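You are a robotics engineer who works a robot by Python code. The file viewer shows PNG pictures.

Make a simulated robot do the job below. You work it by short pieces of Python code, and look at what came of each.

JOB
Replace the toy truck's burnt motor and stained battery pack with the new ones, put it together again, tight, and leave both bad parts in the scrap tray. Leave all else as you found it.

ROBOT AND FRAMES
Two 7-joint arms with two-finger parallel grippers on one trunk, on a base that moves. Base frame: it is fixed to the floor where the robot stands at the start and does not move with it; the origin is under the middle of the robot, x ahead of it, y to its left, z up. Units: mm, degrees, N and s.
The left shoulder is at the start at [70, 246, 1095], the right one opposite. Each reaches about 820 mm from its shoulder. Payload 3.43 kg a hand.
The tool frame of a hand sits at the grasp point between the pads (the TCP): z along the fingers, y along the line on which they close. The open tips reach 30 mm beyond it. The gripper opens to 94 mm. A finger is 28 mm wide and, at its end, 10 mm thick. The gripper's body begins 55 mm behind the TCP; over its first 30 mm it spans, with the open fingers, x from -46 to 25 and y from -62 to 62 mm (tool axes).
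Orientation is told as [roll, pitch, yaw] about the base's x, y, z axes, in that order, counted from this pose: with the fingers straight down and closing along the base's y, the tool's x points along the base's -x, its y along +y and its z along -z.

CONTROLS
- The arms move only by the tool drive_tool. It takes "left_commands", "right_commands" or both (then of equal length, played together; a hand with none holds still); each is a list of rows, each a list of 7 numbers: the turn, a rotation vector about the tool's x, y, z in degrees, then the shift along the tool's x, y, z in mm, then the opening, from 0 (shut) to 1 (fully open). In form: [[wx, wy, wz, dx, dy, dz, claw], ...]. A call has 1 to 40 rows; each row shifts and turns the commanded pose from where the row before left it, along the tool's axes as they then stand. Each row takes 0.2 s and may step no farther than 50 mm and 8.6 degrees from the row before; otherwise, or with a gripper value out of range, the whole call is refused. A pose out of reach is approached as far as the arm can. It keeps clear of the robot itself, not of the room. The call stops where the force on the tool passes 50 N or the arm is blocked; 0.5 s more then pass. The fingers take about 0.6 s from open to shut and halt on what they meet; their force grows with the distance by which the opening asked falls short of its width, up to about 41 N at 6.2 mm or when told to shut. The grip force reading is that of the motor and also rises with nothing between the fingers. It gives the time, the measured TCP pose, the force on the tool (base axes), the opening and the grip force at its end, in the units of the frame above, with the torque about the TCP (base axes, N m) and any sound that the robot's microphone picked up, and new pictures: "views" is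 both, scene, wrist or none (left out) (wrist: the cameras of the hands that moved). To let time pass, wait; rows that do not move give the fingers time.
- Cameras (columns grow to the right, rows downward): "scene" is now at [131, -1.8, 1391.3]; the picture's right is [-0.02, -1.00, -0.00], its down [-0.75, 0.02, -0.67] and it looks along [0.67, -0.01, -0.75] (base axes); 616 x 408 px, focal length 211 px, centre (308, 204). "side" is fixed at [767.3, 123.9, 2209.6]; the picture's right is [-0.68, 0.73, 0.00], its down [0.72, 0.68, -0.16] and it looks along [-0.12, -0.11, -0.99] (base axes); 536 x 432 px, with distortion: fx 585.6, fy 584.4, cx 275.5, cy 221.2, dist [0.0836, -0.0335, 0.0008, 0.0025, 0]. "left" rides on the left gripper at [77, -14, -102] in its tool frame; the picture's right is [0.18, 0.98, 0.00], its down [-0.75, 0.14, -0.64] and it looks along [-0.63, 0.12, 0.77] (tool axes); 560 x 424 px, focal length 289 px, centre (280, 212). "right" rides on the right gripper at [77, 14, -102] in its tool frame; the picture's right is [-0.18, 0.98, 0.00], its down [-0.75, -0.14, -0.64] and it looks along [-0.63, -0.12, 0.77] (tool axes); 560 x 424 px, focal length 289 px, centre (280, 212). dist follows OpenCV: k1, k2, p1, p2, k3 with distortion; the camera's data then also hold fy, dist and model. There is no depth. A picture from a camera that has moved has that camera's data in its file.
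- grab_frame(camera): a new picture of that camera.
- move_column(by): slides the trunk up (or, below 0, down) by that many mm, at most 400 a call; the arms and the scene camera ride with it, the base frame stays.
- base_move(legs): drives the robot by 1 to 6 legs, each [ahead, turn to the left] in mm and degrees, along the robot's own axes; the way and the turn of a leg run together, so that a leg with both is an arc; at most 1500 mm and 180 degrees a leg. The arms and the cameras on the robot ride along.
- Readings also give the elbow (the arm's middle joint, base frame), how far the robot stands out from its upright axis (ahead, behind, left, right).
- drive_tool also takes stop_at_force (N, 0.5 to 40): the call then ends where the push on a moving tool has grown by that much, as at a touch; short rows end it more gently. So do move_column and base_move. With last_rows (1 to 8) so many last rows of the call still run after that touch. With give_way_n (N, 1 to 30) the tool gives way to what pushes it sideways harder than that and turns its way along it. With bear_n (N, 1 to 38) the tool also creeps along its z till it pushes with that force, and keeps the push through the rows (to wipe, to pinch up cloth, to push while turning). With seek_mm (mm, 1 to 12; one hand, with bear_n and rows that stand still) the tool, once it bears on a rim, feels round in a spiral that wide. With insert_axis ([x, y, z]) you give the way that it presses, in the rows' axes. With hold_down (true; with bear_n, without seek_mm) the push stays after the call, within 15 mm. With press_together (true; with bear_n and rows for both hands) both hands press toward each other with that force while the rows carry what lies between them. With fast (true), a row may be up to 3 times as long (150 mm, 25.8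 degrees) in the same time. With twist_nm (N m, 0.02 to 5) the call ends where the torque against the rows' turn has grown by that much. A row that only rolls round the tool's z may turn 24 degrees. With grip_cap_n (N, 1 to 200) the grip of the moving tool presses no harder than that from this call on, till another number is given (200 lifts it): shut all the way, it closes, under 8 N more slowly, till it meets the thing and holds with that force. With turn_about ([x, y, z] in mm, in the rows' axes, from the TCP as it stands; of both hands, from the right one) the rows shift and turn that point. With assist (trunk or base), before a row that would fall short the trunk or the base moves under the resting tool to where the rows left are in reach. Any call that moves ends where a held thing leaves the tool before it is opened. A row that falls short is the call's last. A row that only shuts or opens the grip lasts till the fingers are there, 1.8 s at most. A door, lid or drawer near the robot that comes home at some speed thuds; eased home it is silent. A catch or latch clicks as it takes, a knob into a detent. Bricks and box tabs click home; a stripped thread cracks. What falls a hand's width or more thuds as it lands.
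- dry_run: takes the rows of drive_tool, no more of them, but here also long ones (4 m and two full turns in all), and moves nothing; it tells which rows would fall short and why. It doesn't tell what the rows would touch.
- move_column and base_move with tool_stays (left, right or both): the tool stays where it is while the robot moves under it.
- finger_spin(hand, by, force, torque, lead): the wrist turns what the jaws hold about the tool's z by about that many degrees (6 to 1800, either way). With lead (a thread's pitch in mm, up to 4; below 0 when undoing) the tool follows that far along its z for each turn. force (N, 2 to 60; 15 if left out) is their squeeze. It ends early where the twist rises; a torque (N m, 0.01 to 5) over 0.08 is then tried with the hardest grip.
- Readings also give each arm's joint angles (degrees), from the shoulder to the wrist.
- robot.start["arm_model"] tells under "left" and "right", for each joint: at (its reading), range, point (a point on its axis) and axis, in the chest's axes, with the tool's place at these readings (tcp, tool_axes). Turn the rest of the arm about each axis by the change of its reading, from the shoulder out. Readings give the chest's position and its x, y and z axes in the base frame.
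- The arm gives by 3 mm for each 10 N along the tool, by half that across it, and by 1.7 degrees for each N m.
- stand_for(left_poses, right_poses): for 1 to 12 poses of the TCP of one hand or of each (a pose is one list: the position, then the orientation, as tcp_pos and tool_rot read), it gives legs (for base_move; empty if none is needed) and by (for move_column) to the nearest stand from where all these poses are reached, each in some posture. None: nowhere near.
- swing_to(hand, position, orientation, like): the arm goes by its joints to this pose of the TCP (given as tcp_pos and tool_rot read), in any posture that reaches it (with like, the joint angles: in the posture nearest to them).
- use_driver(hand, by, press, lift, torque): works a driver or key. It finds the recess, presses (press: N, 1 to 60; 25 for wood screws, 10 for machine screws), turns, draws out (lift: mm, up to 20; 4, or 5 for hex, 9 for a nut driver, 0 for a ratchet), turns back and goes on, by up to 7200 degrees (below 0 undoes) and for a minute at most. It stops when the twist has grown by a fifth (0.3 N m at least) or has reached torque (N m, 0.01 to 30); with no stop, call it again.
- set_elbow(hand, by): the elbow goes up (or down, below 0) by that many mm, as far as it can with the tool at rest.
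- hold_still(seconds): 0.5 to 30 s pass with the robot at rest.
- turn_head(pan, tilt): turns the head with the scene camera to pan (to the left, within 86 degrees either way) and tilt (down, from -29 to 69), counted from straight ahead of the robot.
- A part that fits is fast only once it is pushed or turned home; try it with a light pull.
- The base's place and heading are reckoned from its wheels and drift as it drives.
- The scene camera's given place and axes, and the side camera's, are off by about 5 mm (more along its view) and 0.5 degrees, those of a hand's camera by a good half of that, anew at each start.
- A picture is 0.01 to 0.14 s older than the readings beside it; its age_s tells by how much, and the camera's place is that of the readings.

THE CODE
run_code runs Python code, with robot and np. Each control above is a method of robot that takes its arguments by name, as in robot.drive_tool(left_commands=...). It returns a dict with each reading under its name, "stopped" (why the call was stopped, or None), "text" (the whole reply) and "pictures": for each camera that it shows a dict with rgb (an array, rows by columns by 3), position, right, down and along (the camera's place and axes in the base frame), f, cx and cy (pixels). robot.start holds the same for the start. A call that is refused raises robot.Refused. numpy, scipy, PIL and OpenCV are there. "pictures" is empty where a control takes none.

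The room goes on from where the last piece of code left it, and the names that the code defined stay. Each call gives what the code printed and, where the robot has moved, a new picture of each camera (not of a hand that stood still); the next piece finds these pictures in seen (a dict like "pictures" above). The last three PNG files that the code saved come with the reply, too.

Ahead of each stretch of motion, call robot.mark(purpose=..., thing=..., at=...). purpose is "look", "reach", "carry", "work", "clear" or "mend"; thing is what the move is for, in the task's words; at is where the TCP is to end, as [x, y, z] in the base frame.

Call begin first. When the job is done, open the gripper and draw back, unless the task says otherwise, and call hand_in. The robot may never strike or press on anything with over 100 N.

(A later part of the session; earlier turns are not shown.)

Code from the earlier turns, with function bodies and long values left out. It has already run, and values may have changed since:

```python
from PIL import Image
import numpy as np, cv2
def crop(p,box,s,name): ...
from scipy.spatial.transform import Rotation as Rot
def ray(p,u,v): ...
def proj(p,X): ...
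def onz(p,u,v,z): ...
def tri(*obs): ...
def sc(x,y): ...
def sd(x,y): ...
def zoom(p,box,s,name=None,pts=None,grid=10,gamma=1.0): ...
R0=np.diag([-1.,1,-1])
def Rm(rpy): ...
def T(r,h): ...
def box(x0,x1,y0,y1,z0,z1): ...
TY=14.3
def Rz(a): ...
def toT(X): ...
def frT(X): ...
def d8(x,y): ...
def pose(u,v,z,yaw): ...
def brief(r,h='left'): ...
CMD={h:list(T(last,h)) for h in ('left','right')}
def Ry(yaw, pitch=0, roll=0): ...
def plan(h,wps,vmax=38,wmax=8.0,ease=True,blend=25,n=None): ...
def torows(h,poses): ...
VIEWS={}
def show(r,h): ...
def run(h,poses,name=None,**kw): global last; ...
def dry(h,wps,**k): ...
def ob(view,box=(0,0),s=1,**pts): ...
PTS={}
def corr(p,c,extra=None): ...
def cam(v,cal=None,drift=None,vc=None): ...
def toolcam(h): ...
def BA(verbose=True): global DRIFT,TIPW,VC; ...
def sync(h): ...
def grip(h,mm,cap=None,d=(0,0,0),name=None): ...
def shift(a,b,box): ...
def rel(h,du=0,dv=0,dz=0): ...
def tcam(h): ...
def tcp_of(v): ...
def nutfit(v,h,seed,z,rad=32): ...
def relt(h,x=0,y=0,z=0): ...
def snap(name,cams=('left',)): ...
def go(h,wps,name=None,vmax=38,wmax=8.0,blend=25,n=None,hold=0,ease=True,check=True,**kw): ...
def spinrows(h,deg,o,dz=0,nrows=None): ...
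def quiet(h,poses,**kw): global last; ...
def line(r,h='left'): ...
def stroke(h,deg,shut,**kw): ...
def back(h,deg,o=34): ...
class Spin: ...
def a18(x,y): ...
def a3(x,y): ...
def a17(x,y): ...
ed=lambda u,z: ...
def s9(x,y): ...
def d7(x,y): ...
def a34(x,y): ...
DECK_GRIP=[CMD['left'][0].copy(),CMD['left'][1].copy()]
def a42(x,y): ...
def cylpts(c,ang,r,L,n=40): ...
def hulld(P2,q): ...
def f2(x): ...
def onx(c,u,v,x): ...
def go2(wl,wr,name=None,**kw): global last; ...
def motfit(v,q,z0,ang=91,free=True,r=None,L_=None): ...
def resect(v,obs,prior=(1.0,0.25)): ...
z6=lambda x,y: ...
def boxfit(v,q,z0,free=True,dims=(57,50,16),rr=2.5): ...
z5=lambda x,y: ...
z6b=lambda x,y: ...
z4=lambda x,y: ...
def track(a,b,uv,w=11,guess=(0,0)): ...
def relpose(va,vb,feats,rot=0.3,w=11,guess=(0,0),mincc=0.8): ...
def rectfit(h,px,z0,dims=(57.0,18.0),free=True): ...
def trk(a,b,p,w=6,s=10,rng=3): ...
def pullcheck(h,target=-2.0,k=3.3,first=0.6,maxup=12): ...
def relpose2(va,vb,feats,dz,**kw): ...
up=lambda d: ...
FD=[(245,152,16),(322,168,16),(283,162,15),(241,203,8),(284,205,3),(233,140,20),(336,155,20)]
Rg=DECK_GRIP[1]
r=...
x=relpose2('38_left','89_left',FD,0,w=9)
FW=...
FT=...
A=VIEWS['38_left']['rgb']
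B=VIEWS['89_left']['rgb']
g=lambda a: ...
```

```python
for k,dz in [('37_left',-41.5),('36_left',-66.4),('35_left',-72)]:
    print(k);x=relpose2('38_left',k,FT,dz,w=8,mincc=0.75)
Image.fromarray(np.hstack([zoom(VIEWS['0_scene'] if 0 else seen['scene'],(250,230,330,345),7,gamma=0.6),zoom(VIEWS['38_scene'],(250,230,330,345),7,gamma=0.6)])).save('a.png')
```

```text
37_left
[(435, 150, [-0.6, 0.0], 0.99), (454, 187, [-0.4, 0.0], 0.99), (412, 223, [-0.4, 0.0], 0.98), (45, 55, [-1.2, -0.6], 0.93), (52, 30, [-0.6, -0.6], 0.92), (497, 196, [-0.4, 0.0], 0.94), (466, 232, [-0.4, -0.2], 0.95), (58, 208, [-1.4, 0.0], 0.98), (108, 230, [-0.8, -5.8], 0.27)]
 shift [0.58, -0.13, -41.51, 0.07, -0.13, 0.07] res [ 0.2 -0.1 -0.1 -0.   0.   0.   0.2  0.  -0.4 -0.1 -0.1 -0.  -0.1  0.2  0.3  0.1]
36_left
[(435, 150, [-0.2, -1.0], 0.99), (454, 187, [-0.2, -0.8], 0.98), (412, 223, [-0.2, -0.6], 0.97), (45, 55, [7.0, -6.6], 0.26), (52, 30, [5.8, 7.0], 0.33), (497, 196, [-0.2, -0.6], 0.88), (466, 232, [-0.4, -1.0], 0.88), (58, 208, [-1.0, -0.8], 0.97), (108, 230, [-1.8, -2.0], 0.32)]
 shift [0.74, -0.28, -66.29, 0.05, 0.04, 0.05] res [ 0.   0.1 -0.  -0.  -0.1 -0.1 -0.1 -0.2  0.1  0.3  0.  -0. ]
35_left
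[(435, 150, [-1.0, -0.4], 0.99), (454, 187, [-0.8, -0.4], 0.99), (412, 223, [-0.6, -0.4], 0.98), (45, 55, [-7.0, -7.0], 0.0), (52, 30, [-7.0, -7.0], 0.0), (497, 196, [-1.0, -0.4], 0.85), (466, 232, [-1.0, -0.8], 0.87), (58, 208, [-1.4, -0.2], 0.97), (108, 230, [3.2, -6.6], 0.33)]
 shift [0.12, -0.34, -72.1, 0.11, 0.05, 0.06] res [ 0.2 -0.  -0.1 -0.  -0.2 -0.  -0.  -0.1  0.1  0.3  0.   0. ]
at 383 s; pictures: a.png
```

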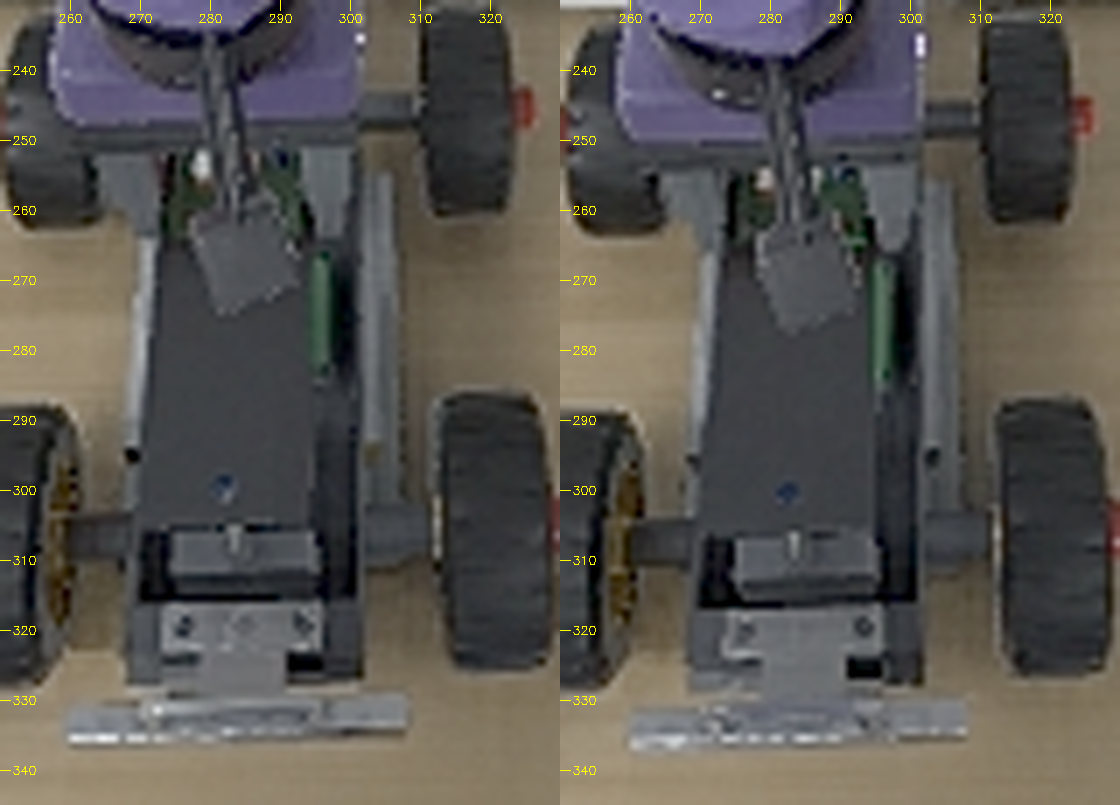

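```python
p1=relt('left',0,-0.7,6);p2=relt('left',0,-0.7,24)
r=go('left',[(p1,None,None),(p2,None,None)],'90',n=7,blend=2,ease=False,stop_at_force=2.5)
xd=relpose2('89_left','90_left',FD,0,w=9,rot=3)
Image.fromarray(zoom(VIEWS['90_scene'],(250,230,330,345),7,gamma=0.6)).save('a.png')
FW2=[f for f in FW if f[:2] not in[(214,100),(214,30),(186,150),(326,235)]]
x=relpose2('38_left','90_left',FW2,-24,w=9)
```

```text
t=384.9 left T=[107.4   8.  961.1] rot=[0.  0.2 0.9] cmdT=[107.4   8.  961.1] F=[0.3 0.4 0.2] M=[0.01, 0.05, -0.03] w=57.2 gf=32.4 stop=stopped in row 7 (left hand): the force on the tool changed by as much as was asked; the commanded pose now lies on the row's line, as far along as the tool got
    q [117.0, 25.9, 57.7, 117.5, -55.2, -73.5, 102.8] {"left joints allow a turn about the tool's z of": [320.0, -130.0], 'stopped in row 7 (left hand)': "the force on the tool changed by as much as was asked; the commanded pose now lies on the row's line, as far along as the tool got"}
[(245, 152, [0.0, 0.2], 0.95), (322, 168, [0.0, 0.0], 0.97), (283, 162, [-0.2, 0.0], 0.97), (241, 203, [0.0, 0.0], 0.96), (284, 205, [-7.0, -0.8], 0.75), (233, 140, [0.0, 0.0], 0.99), (336, 155, [0.0, 0.0], 0.96)]
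 shift [-0.09, -0.06, 0.07, -0.25, 0.14, -0.18] res [-0.1 -0.1 -0.   0.   0.1  0.   0.  -0.  -0.   0.1 -0.   0. ]
[(394, 45, [-4.6, -5.4], 0.94), (420, 72, [-2.6, -4.2], 0.99), (445, 75, [-1.8, -3.6], 1.0), (405, 30, [-2.4, -3.2], 0.89), (165, 10, [2.0, -2.4], 0.99), (135, 128, [3.6, -4.6], 0.99), (180, 130, [2.6, -5.0], 0.98), (118, 170, [2.6, -4.6], 0.99), (388, 180, [-1.6, -5.4], 0.99)]
 shift [0.45, -1.01, -19.09, -0.38, 0.21, -0.21] res [ 1.8  1.4 -0.1 -0.  -0.8 -0.5 -0.1 -0.4  0.3 -0.1 -0.5  0.2 -0.7  0.6  0.9 -0.6  0.1  0.6]
at 385 s; pictures: scene, left, side, a.png
```

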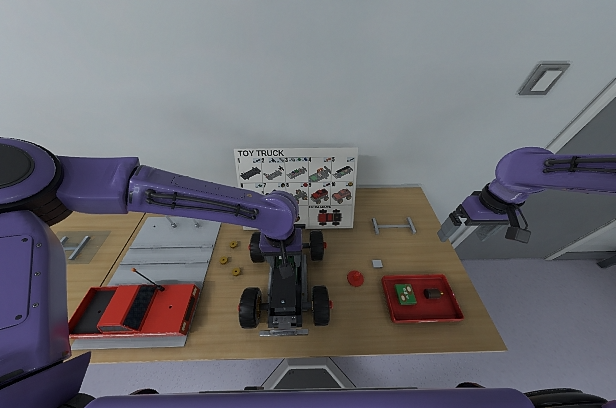

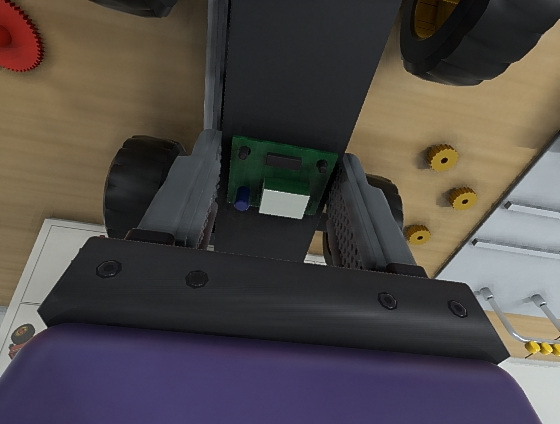

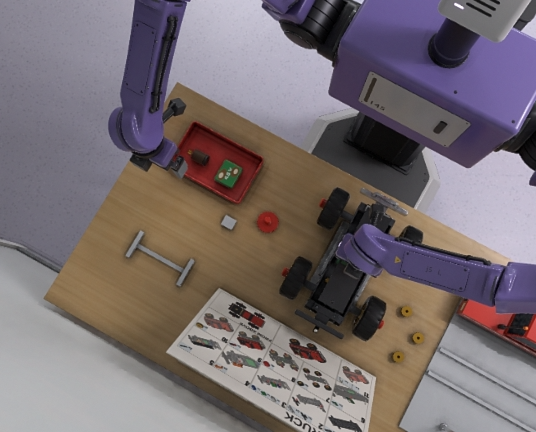

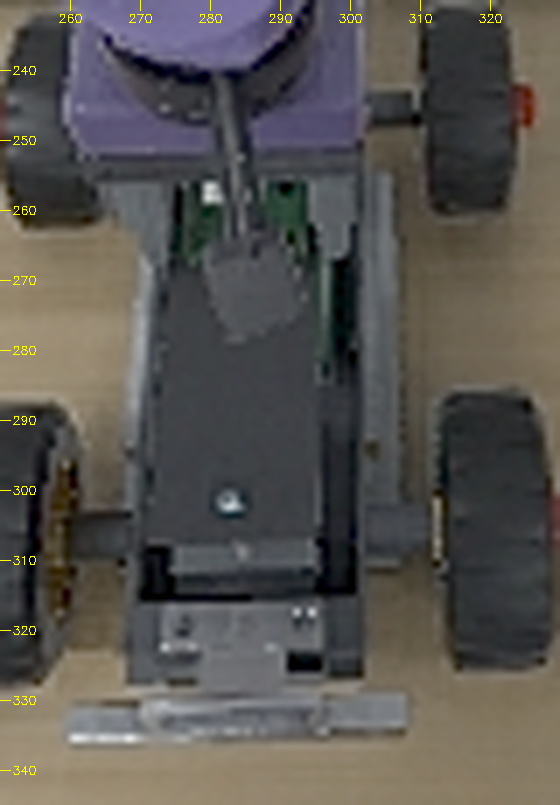

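```python
x=relpose2('38_left','90_left',FT,-20,w=8,mincc=0.75)
FT37=[(453,172,127.5),(472,212,127.5),(425,247,127.5),(15,60,134),(512,222,131),(477,256,131),(36,231,137)]
x=relpose2('37_left','90_left',FT37,21.5,w=8,mincc=0.75)
Image.fromarray(np.hstack([zoom(VIEWS[k],(270,285,300,320),16,gamma=0.6,grid=5) for k in ['89_scene','90_scene','37_scene']])).save('a.png')
for k in ['89_scene','90_scene','37_scene']:
    v=VIEWS[k];print(k,toT(v['position']),proj(cam(v) if 0 else v,np.array([frT([2.5,7.5,z]) for z in (944,935,915,888)])).round(1).tolist())
```

```text
[(435, 150, [0.4, -0.4], 0.98), (454, 187, [0.4, -0.2], 0.99), (412, 223, [0.4, 0.0], 0.98), (45, 55, [-0.6, -0.4], 0.92), (52, 30, [-0.2, -0.4], 0.95), (497, 196, [0.4, -0.4], 0.97), (466, 232, [0.4, -0.2], 0.97), (58, 208, [-1.2, 0.8], 0.98), (108, 230, [-1.0, 0.8], 0.66)]
 shift [1.42, 0.84, -20.15, 0.17, -0.33, 0.02] res [ 0.   0.   0.  -0.1  0.1 -0.   0.1  0.  -0.2 -0.1 -0.1  0.1 -0.   0.1  0.2  0. ]
[(453, 172, [0.8, -0.4], 0.99), (472, 212, [0.8, -0.4], 0.99), (425, 247, [0.8, 0.0], 0.99), (15, 60, [0.6, 0.2], 0.96), (512, 222, [0.8, -0.2], 0.98), (477, 256, [1.0, 0.0], 0.97), (36, 231, [0.2, 0.6], 0.98)]
 shift [0.76, 0.51, 21.54, 0.03, -0.22, -0.08] res [-0.   0.   0.   0.1  0.  -0.  -0.  -0.   0.1 -0.1 -0.1 -0.1  0.1  0. ]
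89_scene [-155.2  -50.8 1487.9] [[282.2, 305.5], [282.5, 306.6], [283.3, 309.0], [284.2, 312.1]]
90_scene [-155.5  -50.8 1487. ] [[282.2, 305.3], [282.5, 306.5], [283.3, 308.9], [284.2, 311.9]]
37_scene [-155.2  -50.8 1495.3] [[282.5, 306.4], [282.8, 307.6], [283.5, 309.9], [284.4, 312.9]]
at 385 s; pictures: a.png
```

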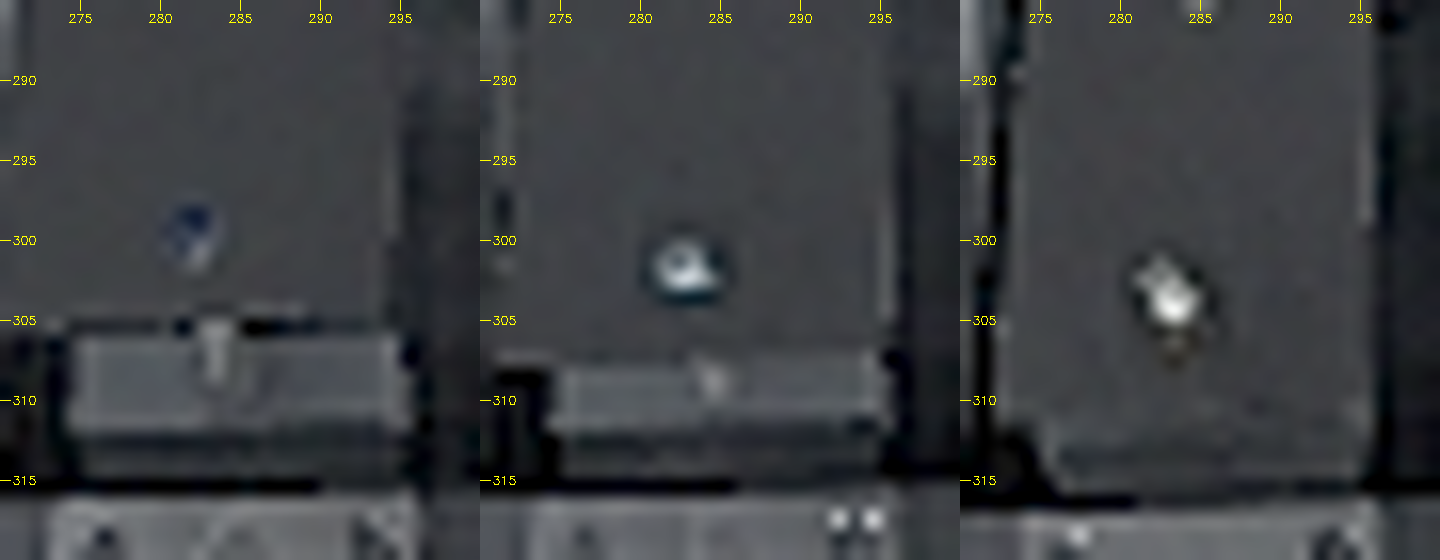

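```python
def fitdepth(va,vb,feats,x,w=9):
    """refine the tool depths of features of view a, given the rigid shift x from a to b"""
    t=tcam(va.split('_')[-1]);out=[]
    A=cv2.cvtColor(VIEWS[va]['rgb'],cv2.COLOR_RGB2GRAY).astype(np.float32);B=cv2.cvtColor(VIEWS[vb]['rgb'],cv2.COLOR_RGB2GRAY).astype(np.float32)
    Rr=Rot.from_rotvec(x[3:],degrees=True)
    for u,v,z in feats:
        g=np.arange(-w,w+.1,.5);gx,gy=np.meshgrid(u+g,v+g);Tm=cv2.remap(A,(gx-.5).astype(np.float32),(gy-.5).astype(np.float32),cv2.INTER_CUBIC);best=(-1,z)
        q=np.array([[u-5,v-5],[u+5,v-5],[u+5,v+5],[u-5,v+5]],np.float32)
        for zz in np.arange(z-50,z+50,1.):
            q2=proj(t,Rr.apply(np.array([onz(t,a,b,zz) for a,b in q]))+x[:3]).astype(np.float32)
            pb=cv2.perspectiveTransform(np.dstack([gx,gy]).astype(np.float32),cv2.getPerspectiveTransform(q,q2))
            if pb.min()<0 or pb[...,0].max()>560: continue
            S=cv2.remap(B,pb[...,0]-.5,pb[...,1]-.5,cv2.INTER_CUBIC);cc=np.corrcoef(S.ravel(),Tm.ravel())[0,1]
            if cc>best[0]: best=(cc,zz)
        if best[0]>0.85: out.append((u,v,float(best[1])))
        print((u,v,z),np.round(best,2),end='; ')
    print();return out
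FW3=fitdepth('38_left','37_left',FW2+[(430,55,110),(460,62,110),(125,140,100),(150,126,110)],np.array([0.58,-0.13,-41.51,0.07,-0.13,0.07]))
x=relpose2('38_left','90_left',FW3,-20,w=9)
x=relpose2('38_left','89_left',FW3,1,w=9)
```

```text
(394, 45, 95) [  0.9 144. ]; (420, 72, 100) [  1. 108.]; (445, 75, 110) [  1. 104.]; (405, 30, 115) [  0.8 132. ]; (165, 10, 110) [  1. 102.]; (135, 128, 105) [  1. 126.]; (180, 130, 105) [  0.9 139. ]; (118, 170, 90) [ 1. 87.]; (388, 180, 95) [  1. 121.]; (430, 55, 110) [ 0.8 86. ]; (460, 62, 110) [ 1. 89.]; (125, 140, 100) [ 1. 97.]; (150, 126, 110) [  1. 139.]; 
[(394, 45, [0.4, -1.6], 0.94), (420, 72, [0.6, -1.8], 1.0), (445, 75, [0.4, -2.0], 1.0), (165, 10, [0.2, -1.6], 0.99), (135, 128, [0.2, -0.8], 0.99), (180, 130, [-0.2, -0.4], 0.98), (118, 170, [0.2, -1.8], 0.99), (388, 180, [1.0, -0.6], 0.99), (460, 62, [0.8, -2.0], 0.95), (125, 140, [-0.2, -0.6], 0.98), (150, 126, [-0.2, -0.2], 1.0)]
 shift [1.21, 0.04, -19.87, -0.01, -0.22, -0.1] res [-0.1  0.2 -0.   0.1  0.3  0.2 -0.2 -0.  -0.1  0.2  0.3 -0.1 -0.2  1.1 -0.3 -0.2 -0.  -0.2  0.2 -0.2  0.3 -0.3]
[(394, 45, [-0.8, -1.8], 0.99), (420, 72, [-1.0, -2.6], 0.99), (445, 75, [-0.4, -2.6], 1.0), (165, 10, [-2.4, -2.6], 0.94), (135, 128, [-1.4, -1.2], 0.99), (180, 130, [-1.6, -1.4], 0.97), (118, 170, [-1.6, -1.8], 0.99), (388, 180, [-0.4, -1.6], 0.99), (460, 62, [-0.8, -3.0], 0.96), (125, 140, [-1.6, -1.2], 0.99), (150, 126, [-1.6, -1.0], 0.99)]
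 shift [1.22, -1.18, 1.06, 0.0, -0.04, -0.12] res [-0.1 -0.5  0.2  0.1 -0.3 -0.   0.1  0.  -0.1 -0.1  0.3  0.2 -0.1  0.5 -0.1  0.2  0.1  0.  -0.1 -0.2  0.2 -0.2]
at 385 s; pictures: none, as the robot has not moved
```

```python
CMD['left'][1]=Rg
r=go('left',[(rel('left',0,0,-54),None,None)],'91',n=14,ease=False,stop_at_force=3)
xd=relpose2('89_left','91_left',FD,0,w=9,rot=3)
```

```text
t=385.9 left T=[108.4   8.3 960.8] rot=[0.  0.1 0.8] cmdT=[108.4   8.3 960.8] F=[ 0.3  1.8 -0.2] M=[0.0, -0.02, -0.08] w=56.7 gf=32.0 stop=stopped in row 2 (left hand): the force on the tool changed by as much as was asked; the commanded pose now lies on the row's line, as far along as the tool got
    q [117.2, 25.7, 57.3, 117.6, -55.3, -73.1, 102.7] {"left joints allow a turn about the tool's z of": [320.0, -130.0], 'stopped in row 2 (left hand)': "the force on the tool changed by as much as was asked; the commanded pose now lies on the row's line, as far along as the tool got"}
[(245, 152, [0.0, 1.0], 0.93), (322, 168, [0.0, 0.4], 0.91), (283, 162, [-4.0, 0.0], 0.92), (241, 203, [0.0, 0.4], 0.82), (284, 205, [-1.4, 0.2], 0.77), (233, 140, [0.0, 0.4], 0.98), (336, 155, [0.0, 0.4], 0.92)]
 shift [-0.09, -0.36, -0.0, -1.56, -0.7, -0.89] res [-0.3 -0.6 -0.1 -0.   3.6  0.3  0.  -0.1 -0.   0.2  0.  -0. ]
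at 386 s; pictures: scene, side
```

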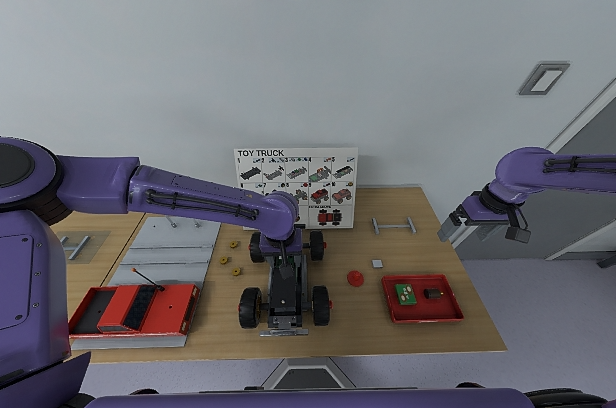

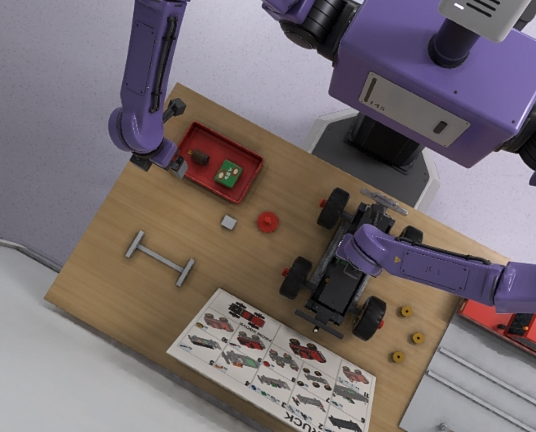

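```python
snap('91b',('left','scene','side'))
x=relpose2('90_left','91b_left',FD,0,w=9,rot=0.5)
x=relpose2('38_left','91b_left',FW3,-20,w=9)
x=relpose2('38_left','91b_left',FT,-20,w=8)
Image.fromarray(np.hstack([zoom(VIEWS[k],(270,285,300,320),16,gamma=0.6,grid=5) for k in ['90_scene','91b_scene','35_scene']])).save('a.png')
Image.fromarray(np.hstack([zoom(VIEWS[k],(350,185,410,250),10,gamma=0.6,grid=10) for k in ['91b_side','37_side','38_side']])).save('b.png')
print({k:toT(v) for k,v in PTS.items() if 'stud' in k.lower()} )
print(list(PTS.keys()))
```

```text
[(245, 152, [0.0, 0.8], 0.95), (322, 168, [0.0, 0.4], 0.94), (283, 162, [-3.8, 0.0], 0.93), (241, 203, [0.0, 0.4], 0.85), (284, 205, [-1.0, 0.2], 0.71), (233, 140, [0.0, 0.4], 0.98), (336, 155, [0.2, 0.4], 0.94)]
 shift [-0.14, -0.03, -0.15, -0.2, 0.04, -0.17] res [-0.1 -0.4 -0.  -0.   3.7  0.4  0.   0.  -0.1  0.1 -0.2 -0.1]
[(394, 45, [1.2, -2.0], 0.94), (420, 72, [2.0, -1.8], 0.99), (445, 75, [0.8, -2.0], 1.0), (165, 10, [-0.2, -1.6], 0.99), (135, 128, [0.0, -0.6], 0.99), (180, 130, [-0.2, -0.2], 0.97), (118, 170, [-0.4, -0.2], 0.99), (388, 180, [1.6, -0.4], 0.99), (460, 62, [1.6, -2.2], 0.96), (125, 140, [-0.2, -0.6], 0.98), (150, 126, [-0.4, 0.0], 0.99)]
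 shift [1.32, 0.12, -20.58, -0.01, -0.18, -0.14] res [-0.3  0.4 -0.6  0.   0.8  0.1 -0.1 -0.1 -0.1  0.3  0.3 -0.1  0.1 -0.  -0.4 -0.2  0.3 -0.1 -0.1  0.2  0.3 -0.3]
[(435, 150, [1.2, -0.4], 0.98), (454, 187, [1.4, -0.2], 0.98), (412, 223, [1.0, 0.0], 0.98), (45, 55, [-1.2, -0.2], 0.92), (52, 30, [-1.0, -0.6], 0.94), (497, 196, [1.2, -0.2], 0.96), (466, 232, [1.2, -0.2], 0.98), (58, 208, [-1.2, 1.0], 0.98), (108, 230, [-1.2, 0.8], 0.65)]
 shift [1.36, 1.05, -21.12, 0.19, -0.18, -0.02] res [ 0.1  0.  -0.2 -0.   0.1  0.1  0.  -0.1 -0.1  0.   0.  -0.1 -0.1  0.1  0.2  0. ]
{'studR': array([212.3,   9.9, 919.4])}
['H1', 'H2', 'atip', 'bat', 'c1', 'c3', 'c4', 'cardBL', 'cardBR', 'fnut', 'gear', 'hoodFL', 'hoodFR', 'l1', 'l2', 'l3', 'l4', 'p1', 'p2', 'p3', 'r1', 'r2', 'rnut', 'snut', 'sq', 'tabBR', 'tabFR', 'tailL', 'tailR', 'footL', 'c2', 'bhL', 'bhR', 'blkL', 'blkR', 'crL', 'crR', 'nutF', 'nutR', 'pinion', 'post', 'stain', 'stepL', 'stepR', 'studR']
at 386 s; pictures: a.png, b.png
```

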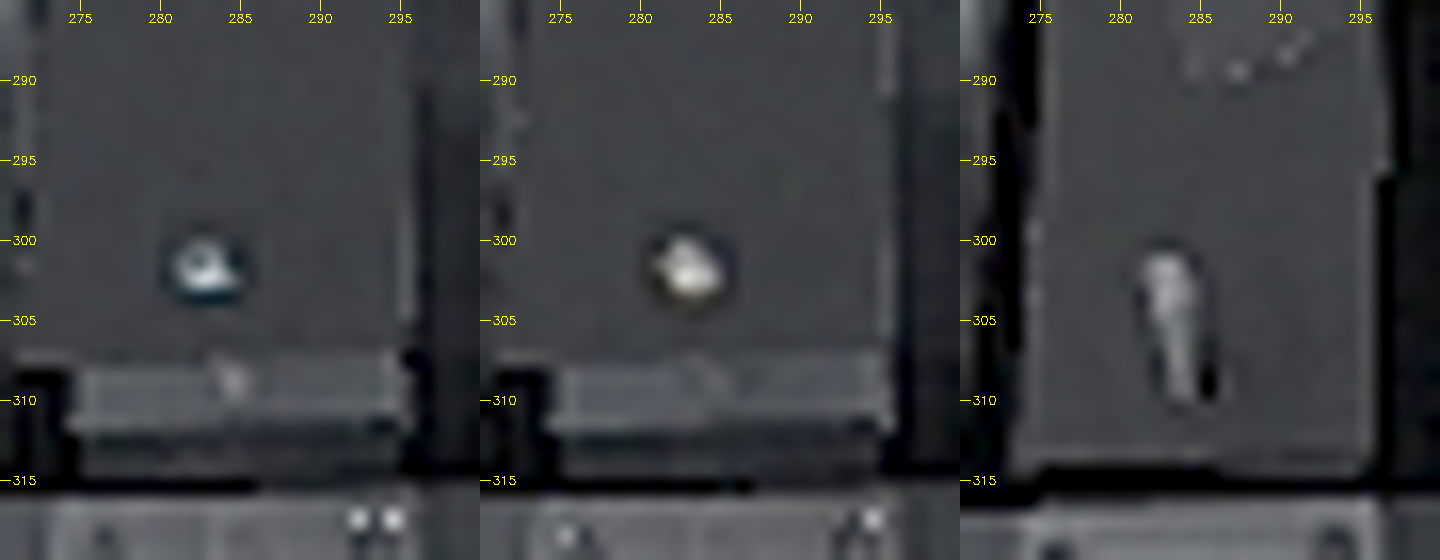

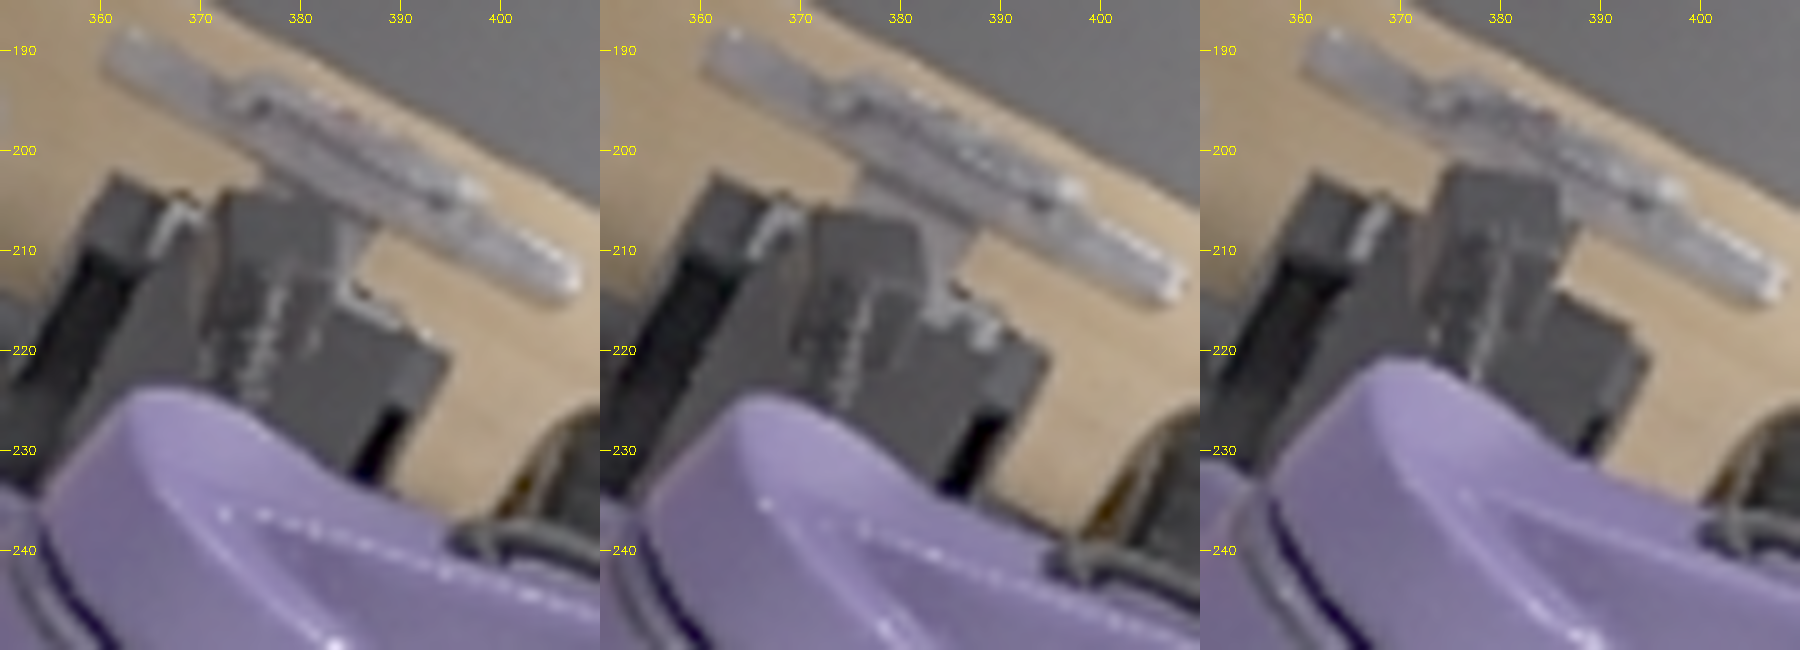

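```python
p,R_=CMD['left'];Rn=Ry(0.7)
p1=p+Rz(TY)@np.array([-0.4,0.5,-1.5])
ps=[(p1,Rn,0)]+[(p1+np.array([0,0,-d]),Rn,0) for d in np.linspace(3.5,52,15)]
r=run('left',ps,'92',stop_at_force=6)
xd=relpose2('89_left','92_left',FD,0,w=9,rot=1)
```

```text
t=387.5 left T=[107.3   9.6 952.9] rot=[0.  0.3 0.8] cmdT=[107.3   9.6 952.9] F=[ 1.   0.6 -0.6] M=[0.03, -0.08, 0.01] w=56.7 gf=31.9 stop=stopped in row 5 (left hand): the force on the tool changed by as much as was asked; the commanded pose now lies on the row's line, as far along as the tool got
    q [116.8, 25.3, 56.5, 117.4, -55.9, -72.0, 102.3] {"left joints allow a turn about the tool's z of": [310.0, -130.0], 'stopped in row 5 (left hand)': "the force on the tool changed by as much as was asked; the commanded pose now lies on the row's line, as far along as the tool got"}
[(245, 152, [-0.2, 2.6], 0.91), (322, 168, [0.0, 1.8], 0.89), (283, 162, [-1.4, 2.0], 0.88), (241, 203, [0.4, 0.8], 0.84), (284, 205, [-3.6, 0.2], 0.69), (233, 140, [-0.2, 2.6], 0.96), (336, 155, [0.2, 1.6], 0.93)]
 shift [-1.43, -0.18, 0.15, -1.59, 1.64, -1.36] res [-0.2 -0.2 -0.2 -0.   0.9  0.1  0.1  0.7  0.1 -0.1 -0.2  0. ]
at 387 s; pictures: scene, left, side
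```

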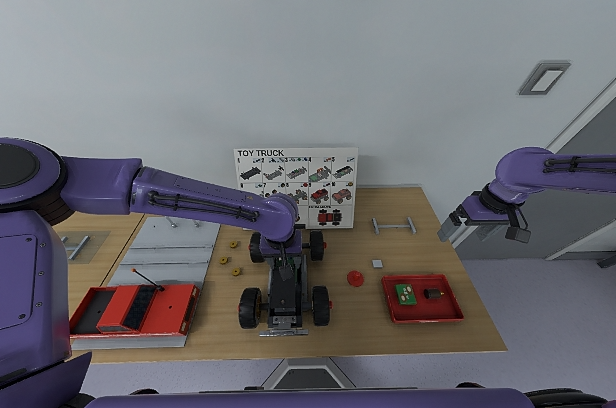

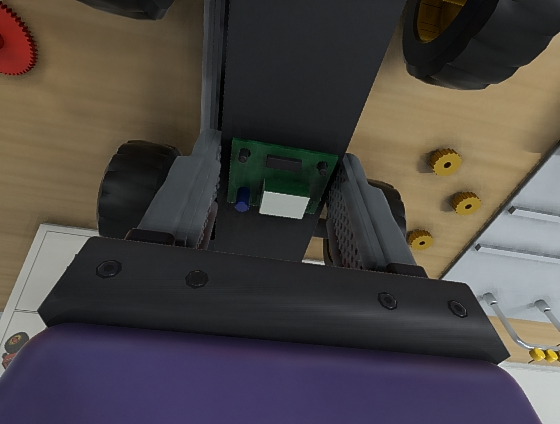

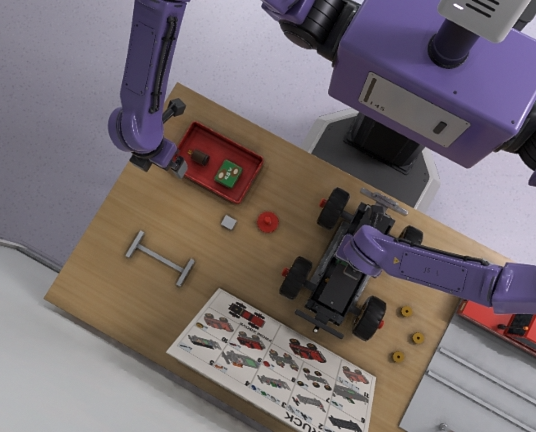

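```python
snap('92b',('left','scene','side'))
Image.fromarray(np.hstack([zoom(VIEWS[k],(265,280,305,325),11,gamma=0.6,grid=5) for k in ['91b_scene','92b_scene','37_scene','35_scene']])).save('a.png')
A=VIEWS['89_left']['rgb'];B=VIEWS['92b_left']['rgb']
Image.fromarray(cv2.resize(np.dstack([g(A),g(B),g(B)])[:280,180:420],None,fx=4.5,fy=4.5,interpolation=cv2.INTER_CUBIC)).save('b.png')
def edge(v,y,x0,x1):
    a=VIEWS[v]['rgb'][y-2:y+3,x0:x1].astype(float).mean((0,2));d=np.abs(np.diff(a));i=d.argmax();w=d[max(i-2,0):i+3];return x0+1+np.dot(np.arange(max(i-2,0),max(i-2,0)+len(w)),w)/w.sum()
for v in ['38_left','89_left','90_left','91b_left','92b_left']:
    print(v,[round(edge(v,y,a,b),2) for y,a,b in [(6,380,400),(50,365,385),(100,350,370),(135,340,357)]])
x=relpose2('38_left','92b_left',FW3,-28,w=9)
x=relpose2('38_left','92b_left',FT,-28,w=8)
```

```text
38_left [np.float64(383.62), np.float64(383.32), np.float64(366.2), np.float64(352.72)]
89_left [np.float64(398.6), np.float64(383.24), np.float64(364.67), np.float64(351.34)]
90_left [np.float64(398.55), np.float64(383.34), np.float64(364.59), np.float64(351.36)]
91b_left [np.float64(398.55), np.float64(383.79), np.float64(365.11), np.float64(351.51)]
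92b_left [np.float64(390.19), np.float64(369.05), np.float64(366.64), np.float64(352.65)]
[(394, 45, [-0.8, -1.4], 0.94), (420, 72, [-0.4, -1.8], 0.99), (445, 75, [-1.8, -2.2], 1.0), (165, 10, [-0.8, -1.2], 0.99), (135, 128, [-0.4, -0.4], 0.99), (180, 130, [-0.8, 0.0], 0.96), (118, 170, [-1.0, 0.2], 0.99), (388, 180, [0.4, -0.4], 0.98), (460, 62, [-5.6, -4.2], 0.94), (125, 140, [-1.0, 0.6], 0.98), (150, 126, [-0.6, 0.2], 0.99)]
 shift [1.65, -0.47, -27.74, 0.03, -0.6, -0.21] res [-0.4  0.2 -0.5 -0.3  1.  -0.1 -0.2  0.  -0.3  0.6  0.2  0.2  0.1 -0.3 -0.3 -0.3  4.7  1.3  0.2 -0.9 -0.   0.1]
[(435, 150, [-0.2, 0.0], 0.99), (454, 187, [0.0, 0.2], 0.99), (412, 223, [0.0, 0.6], 0.98), (45, 55, [-0.8, 0.6], 0.96), (52, 30, [-0.4, 0.6], 0.95), (497, 196, [0.0, 0.0], 0.97), (466, 232, [0.2, 0.2], 0.96), (58, 208, [-1.6, 1.8], 0.98), (108, 230, [-2.6, -2.2], 0.46)]
 shift [1.47, 0.46, -28.1, 0.18, -0.55, -0.02] res [ 0.   0.  -0.  -0.1  0.2 -0.1  0.1  0.  -0.2 -0.1 -0.1  0.  -0.   0.2  0.2 -0. ]
at 387 s; pictures: a.png, b.png
```

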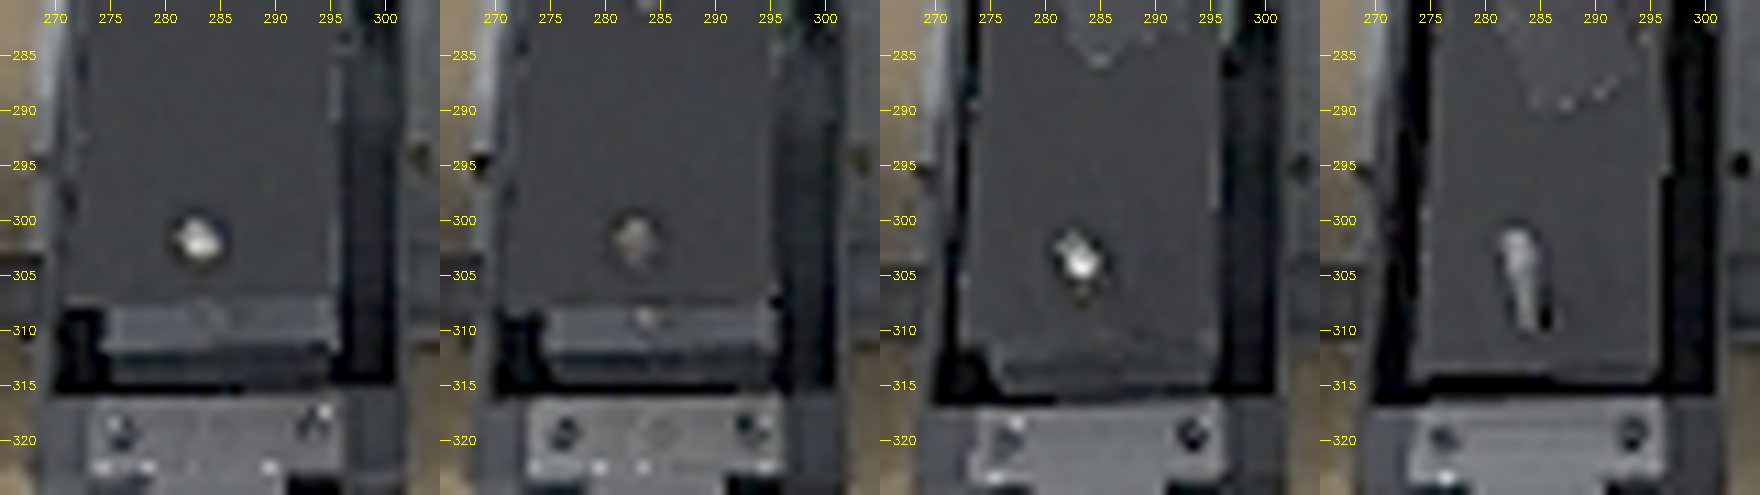

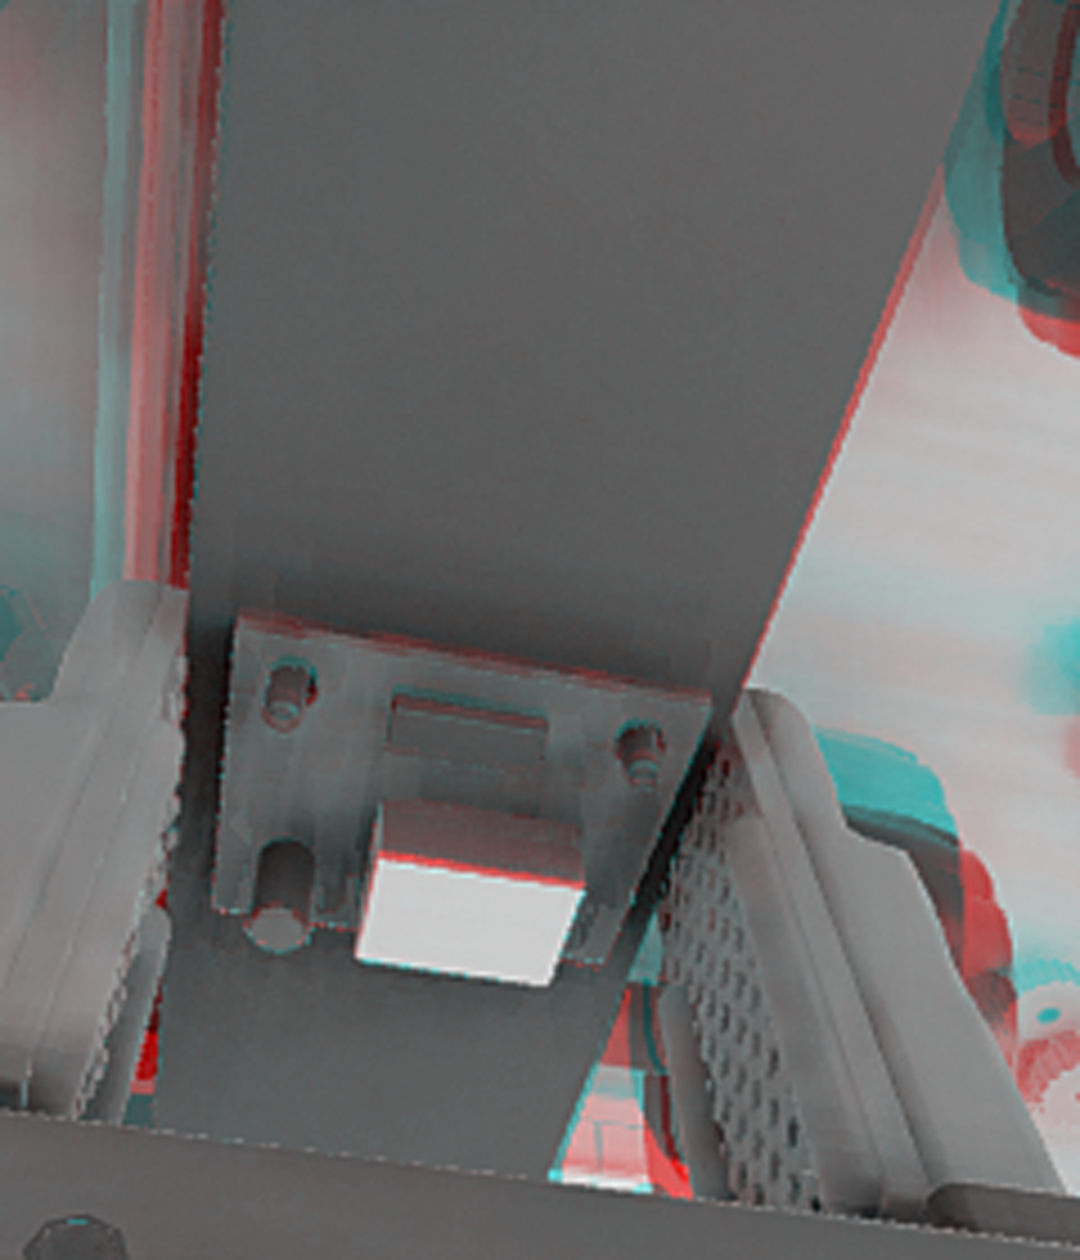

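```python
ims=[zoom(VIEWS['42_left'],(247,185,287,240),12,gamma=0.7,grid=5),zoom(VIEWS['34_left'],(235,215,275,270),12,gamma=0.5,grid=5),zoom(VIEWS['77_left'],(495,265,535,320),12,gamma=0.6,grid=5)]
Image.fromarray(np.hstack(ims)).save('a.png')
ks=[k for k in VIEWS if k.endswith('_left') or k.endswith('_right')]
for k in sorted(ks,key=lambda s:(len(s.split('_')[0]),s)):
    v=VIEWS[k]
    if 'position' not in v: continue
    X=frT([2.5,7.5,942]);d=np.dot(X-np.array(v['position']),v['along']);q=proj(v,np.array([X]))[0]
    if d>0 and 0<q[0]<560 and 0<q[1]<250: print(k,np.round(q),round(d),end=' | ')
```

```text
0_left [178. 109.] 206 | 2_left [88. 39.] 229 | 5_left [ 0. 83.] 165 | 16_left [153. 192.] 203 | 17_left [277. 150.] 162 | 18_left [280. 167.] 147 | 19_left [282. 166.] 148 | 20_left [281. 166.] 149 | 21_left [279. 160.] 152 | 22_left [280. 153.] 161 | 25_left [131.  81.] 200 | 26_left [101. 107.] 165 | 27_left [107. 110.] 167 | 28_left [126. 101.] 178 | 29_left [148.  93.] 194 | 30_left [185.  79.] 226 | 56_right [520. 169.] 116 |
at 387 s; pictures: a.png
```

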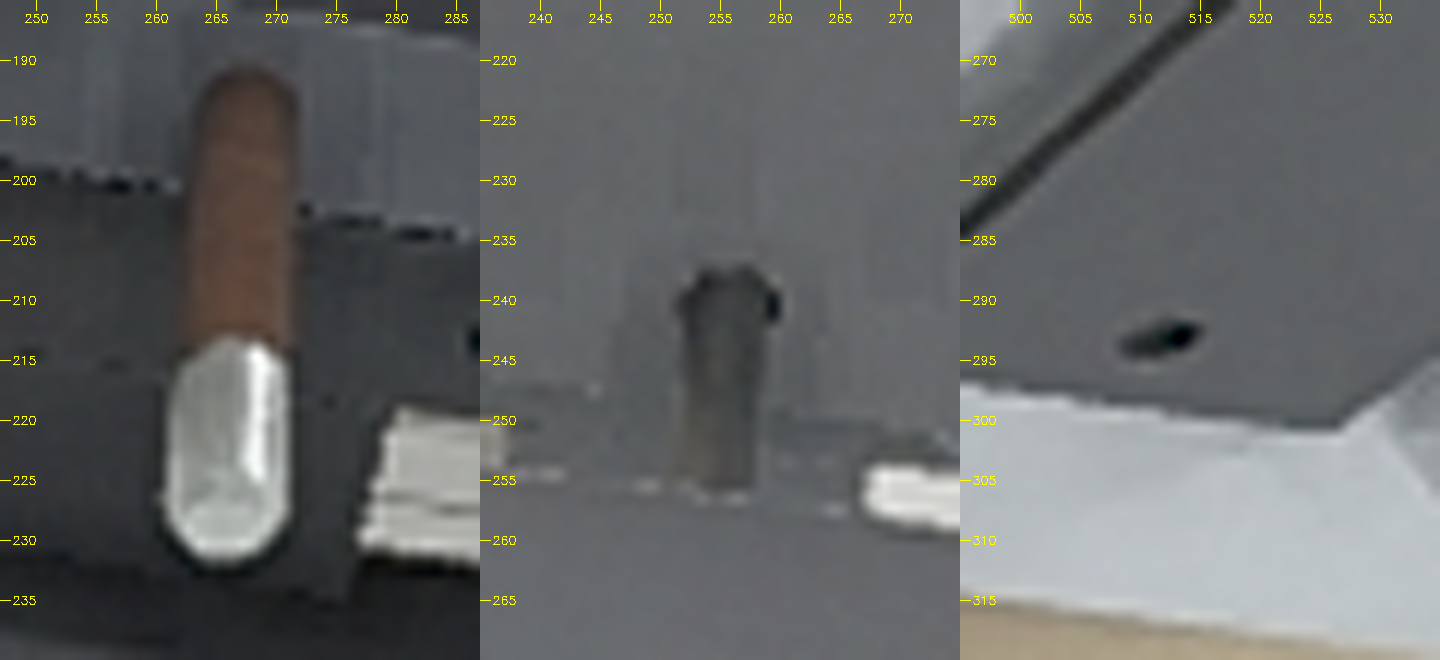

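```python
ims=[zoom(VIEWS['56_right'],(430,130,550,210),7,gamma=0.7,grid=10),zoom(VIEWS['26_left'],(80,80,140,130),11.2,gamma=0.7,grid=10)]
Image.fromarray(np.hstack(ims)).save('a.png')
ims=[zoom(VIEWS[k],b,10,gamma=0.7,grid=10) for k,b in [('27_left',(85,85,135,135)),('28_left',(100,75,150,125)),('29_left',(125,70,175,120))]]
Image.fromarray(np.hstack(ims)).save('b.png')
Image.fromarray(zoom(VIEWS['92b_side'],(290,190,410,340),7,gamma=0.6)).save('c.png')
```

```text
at 387 s; pictures: a.png, b.png, c.png
```

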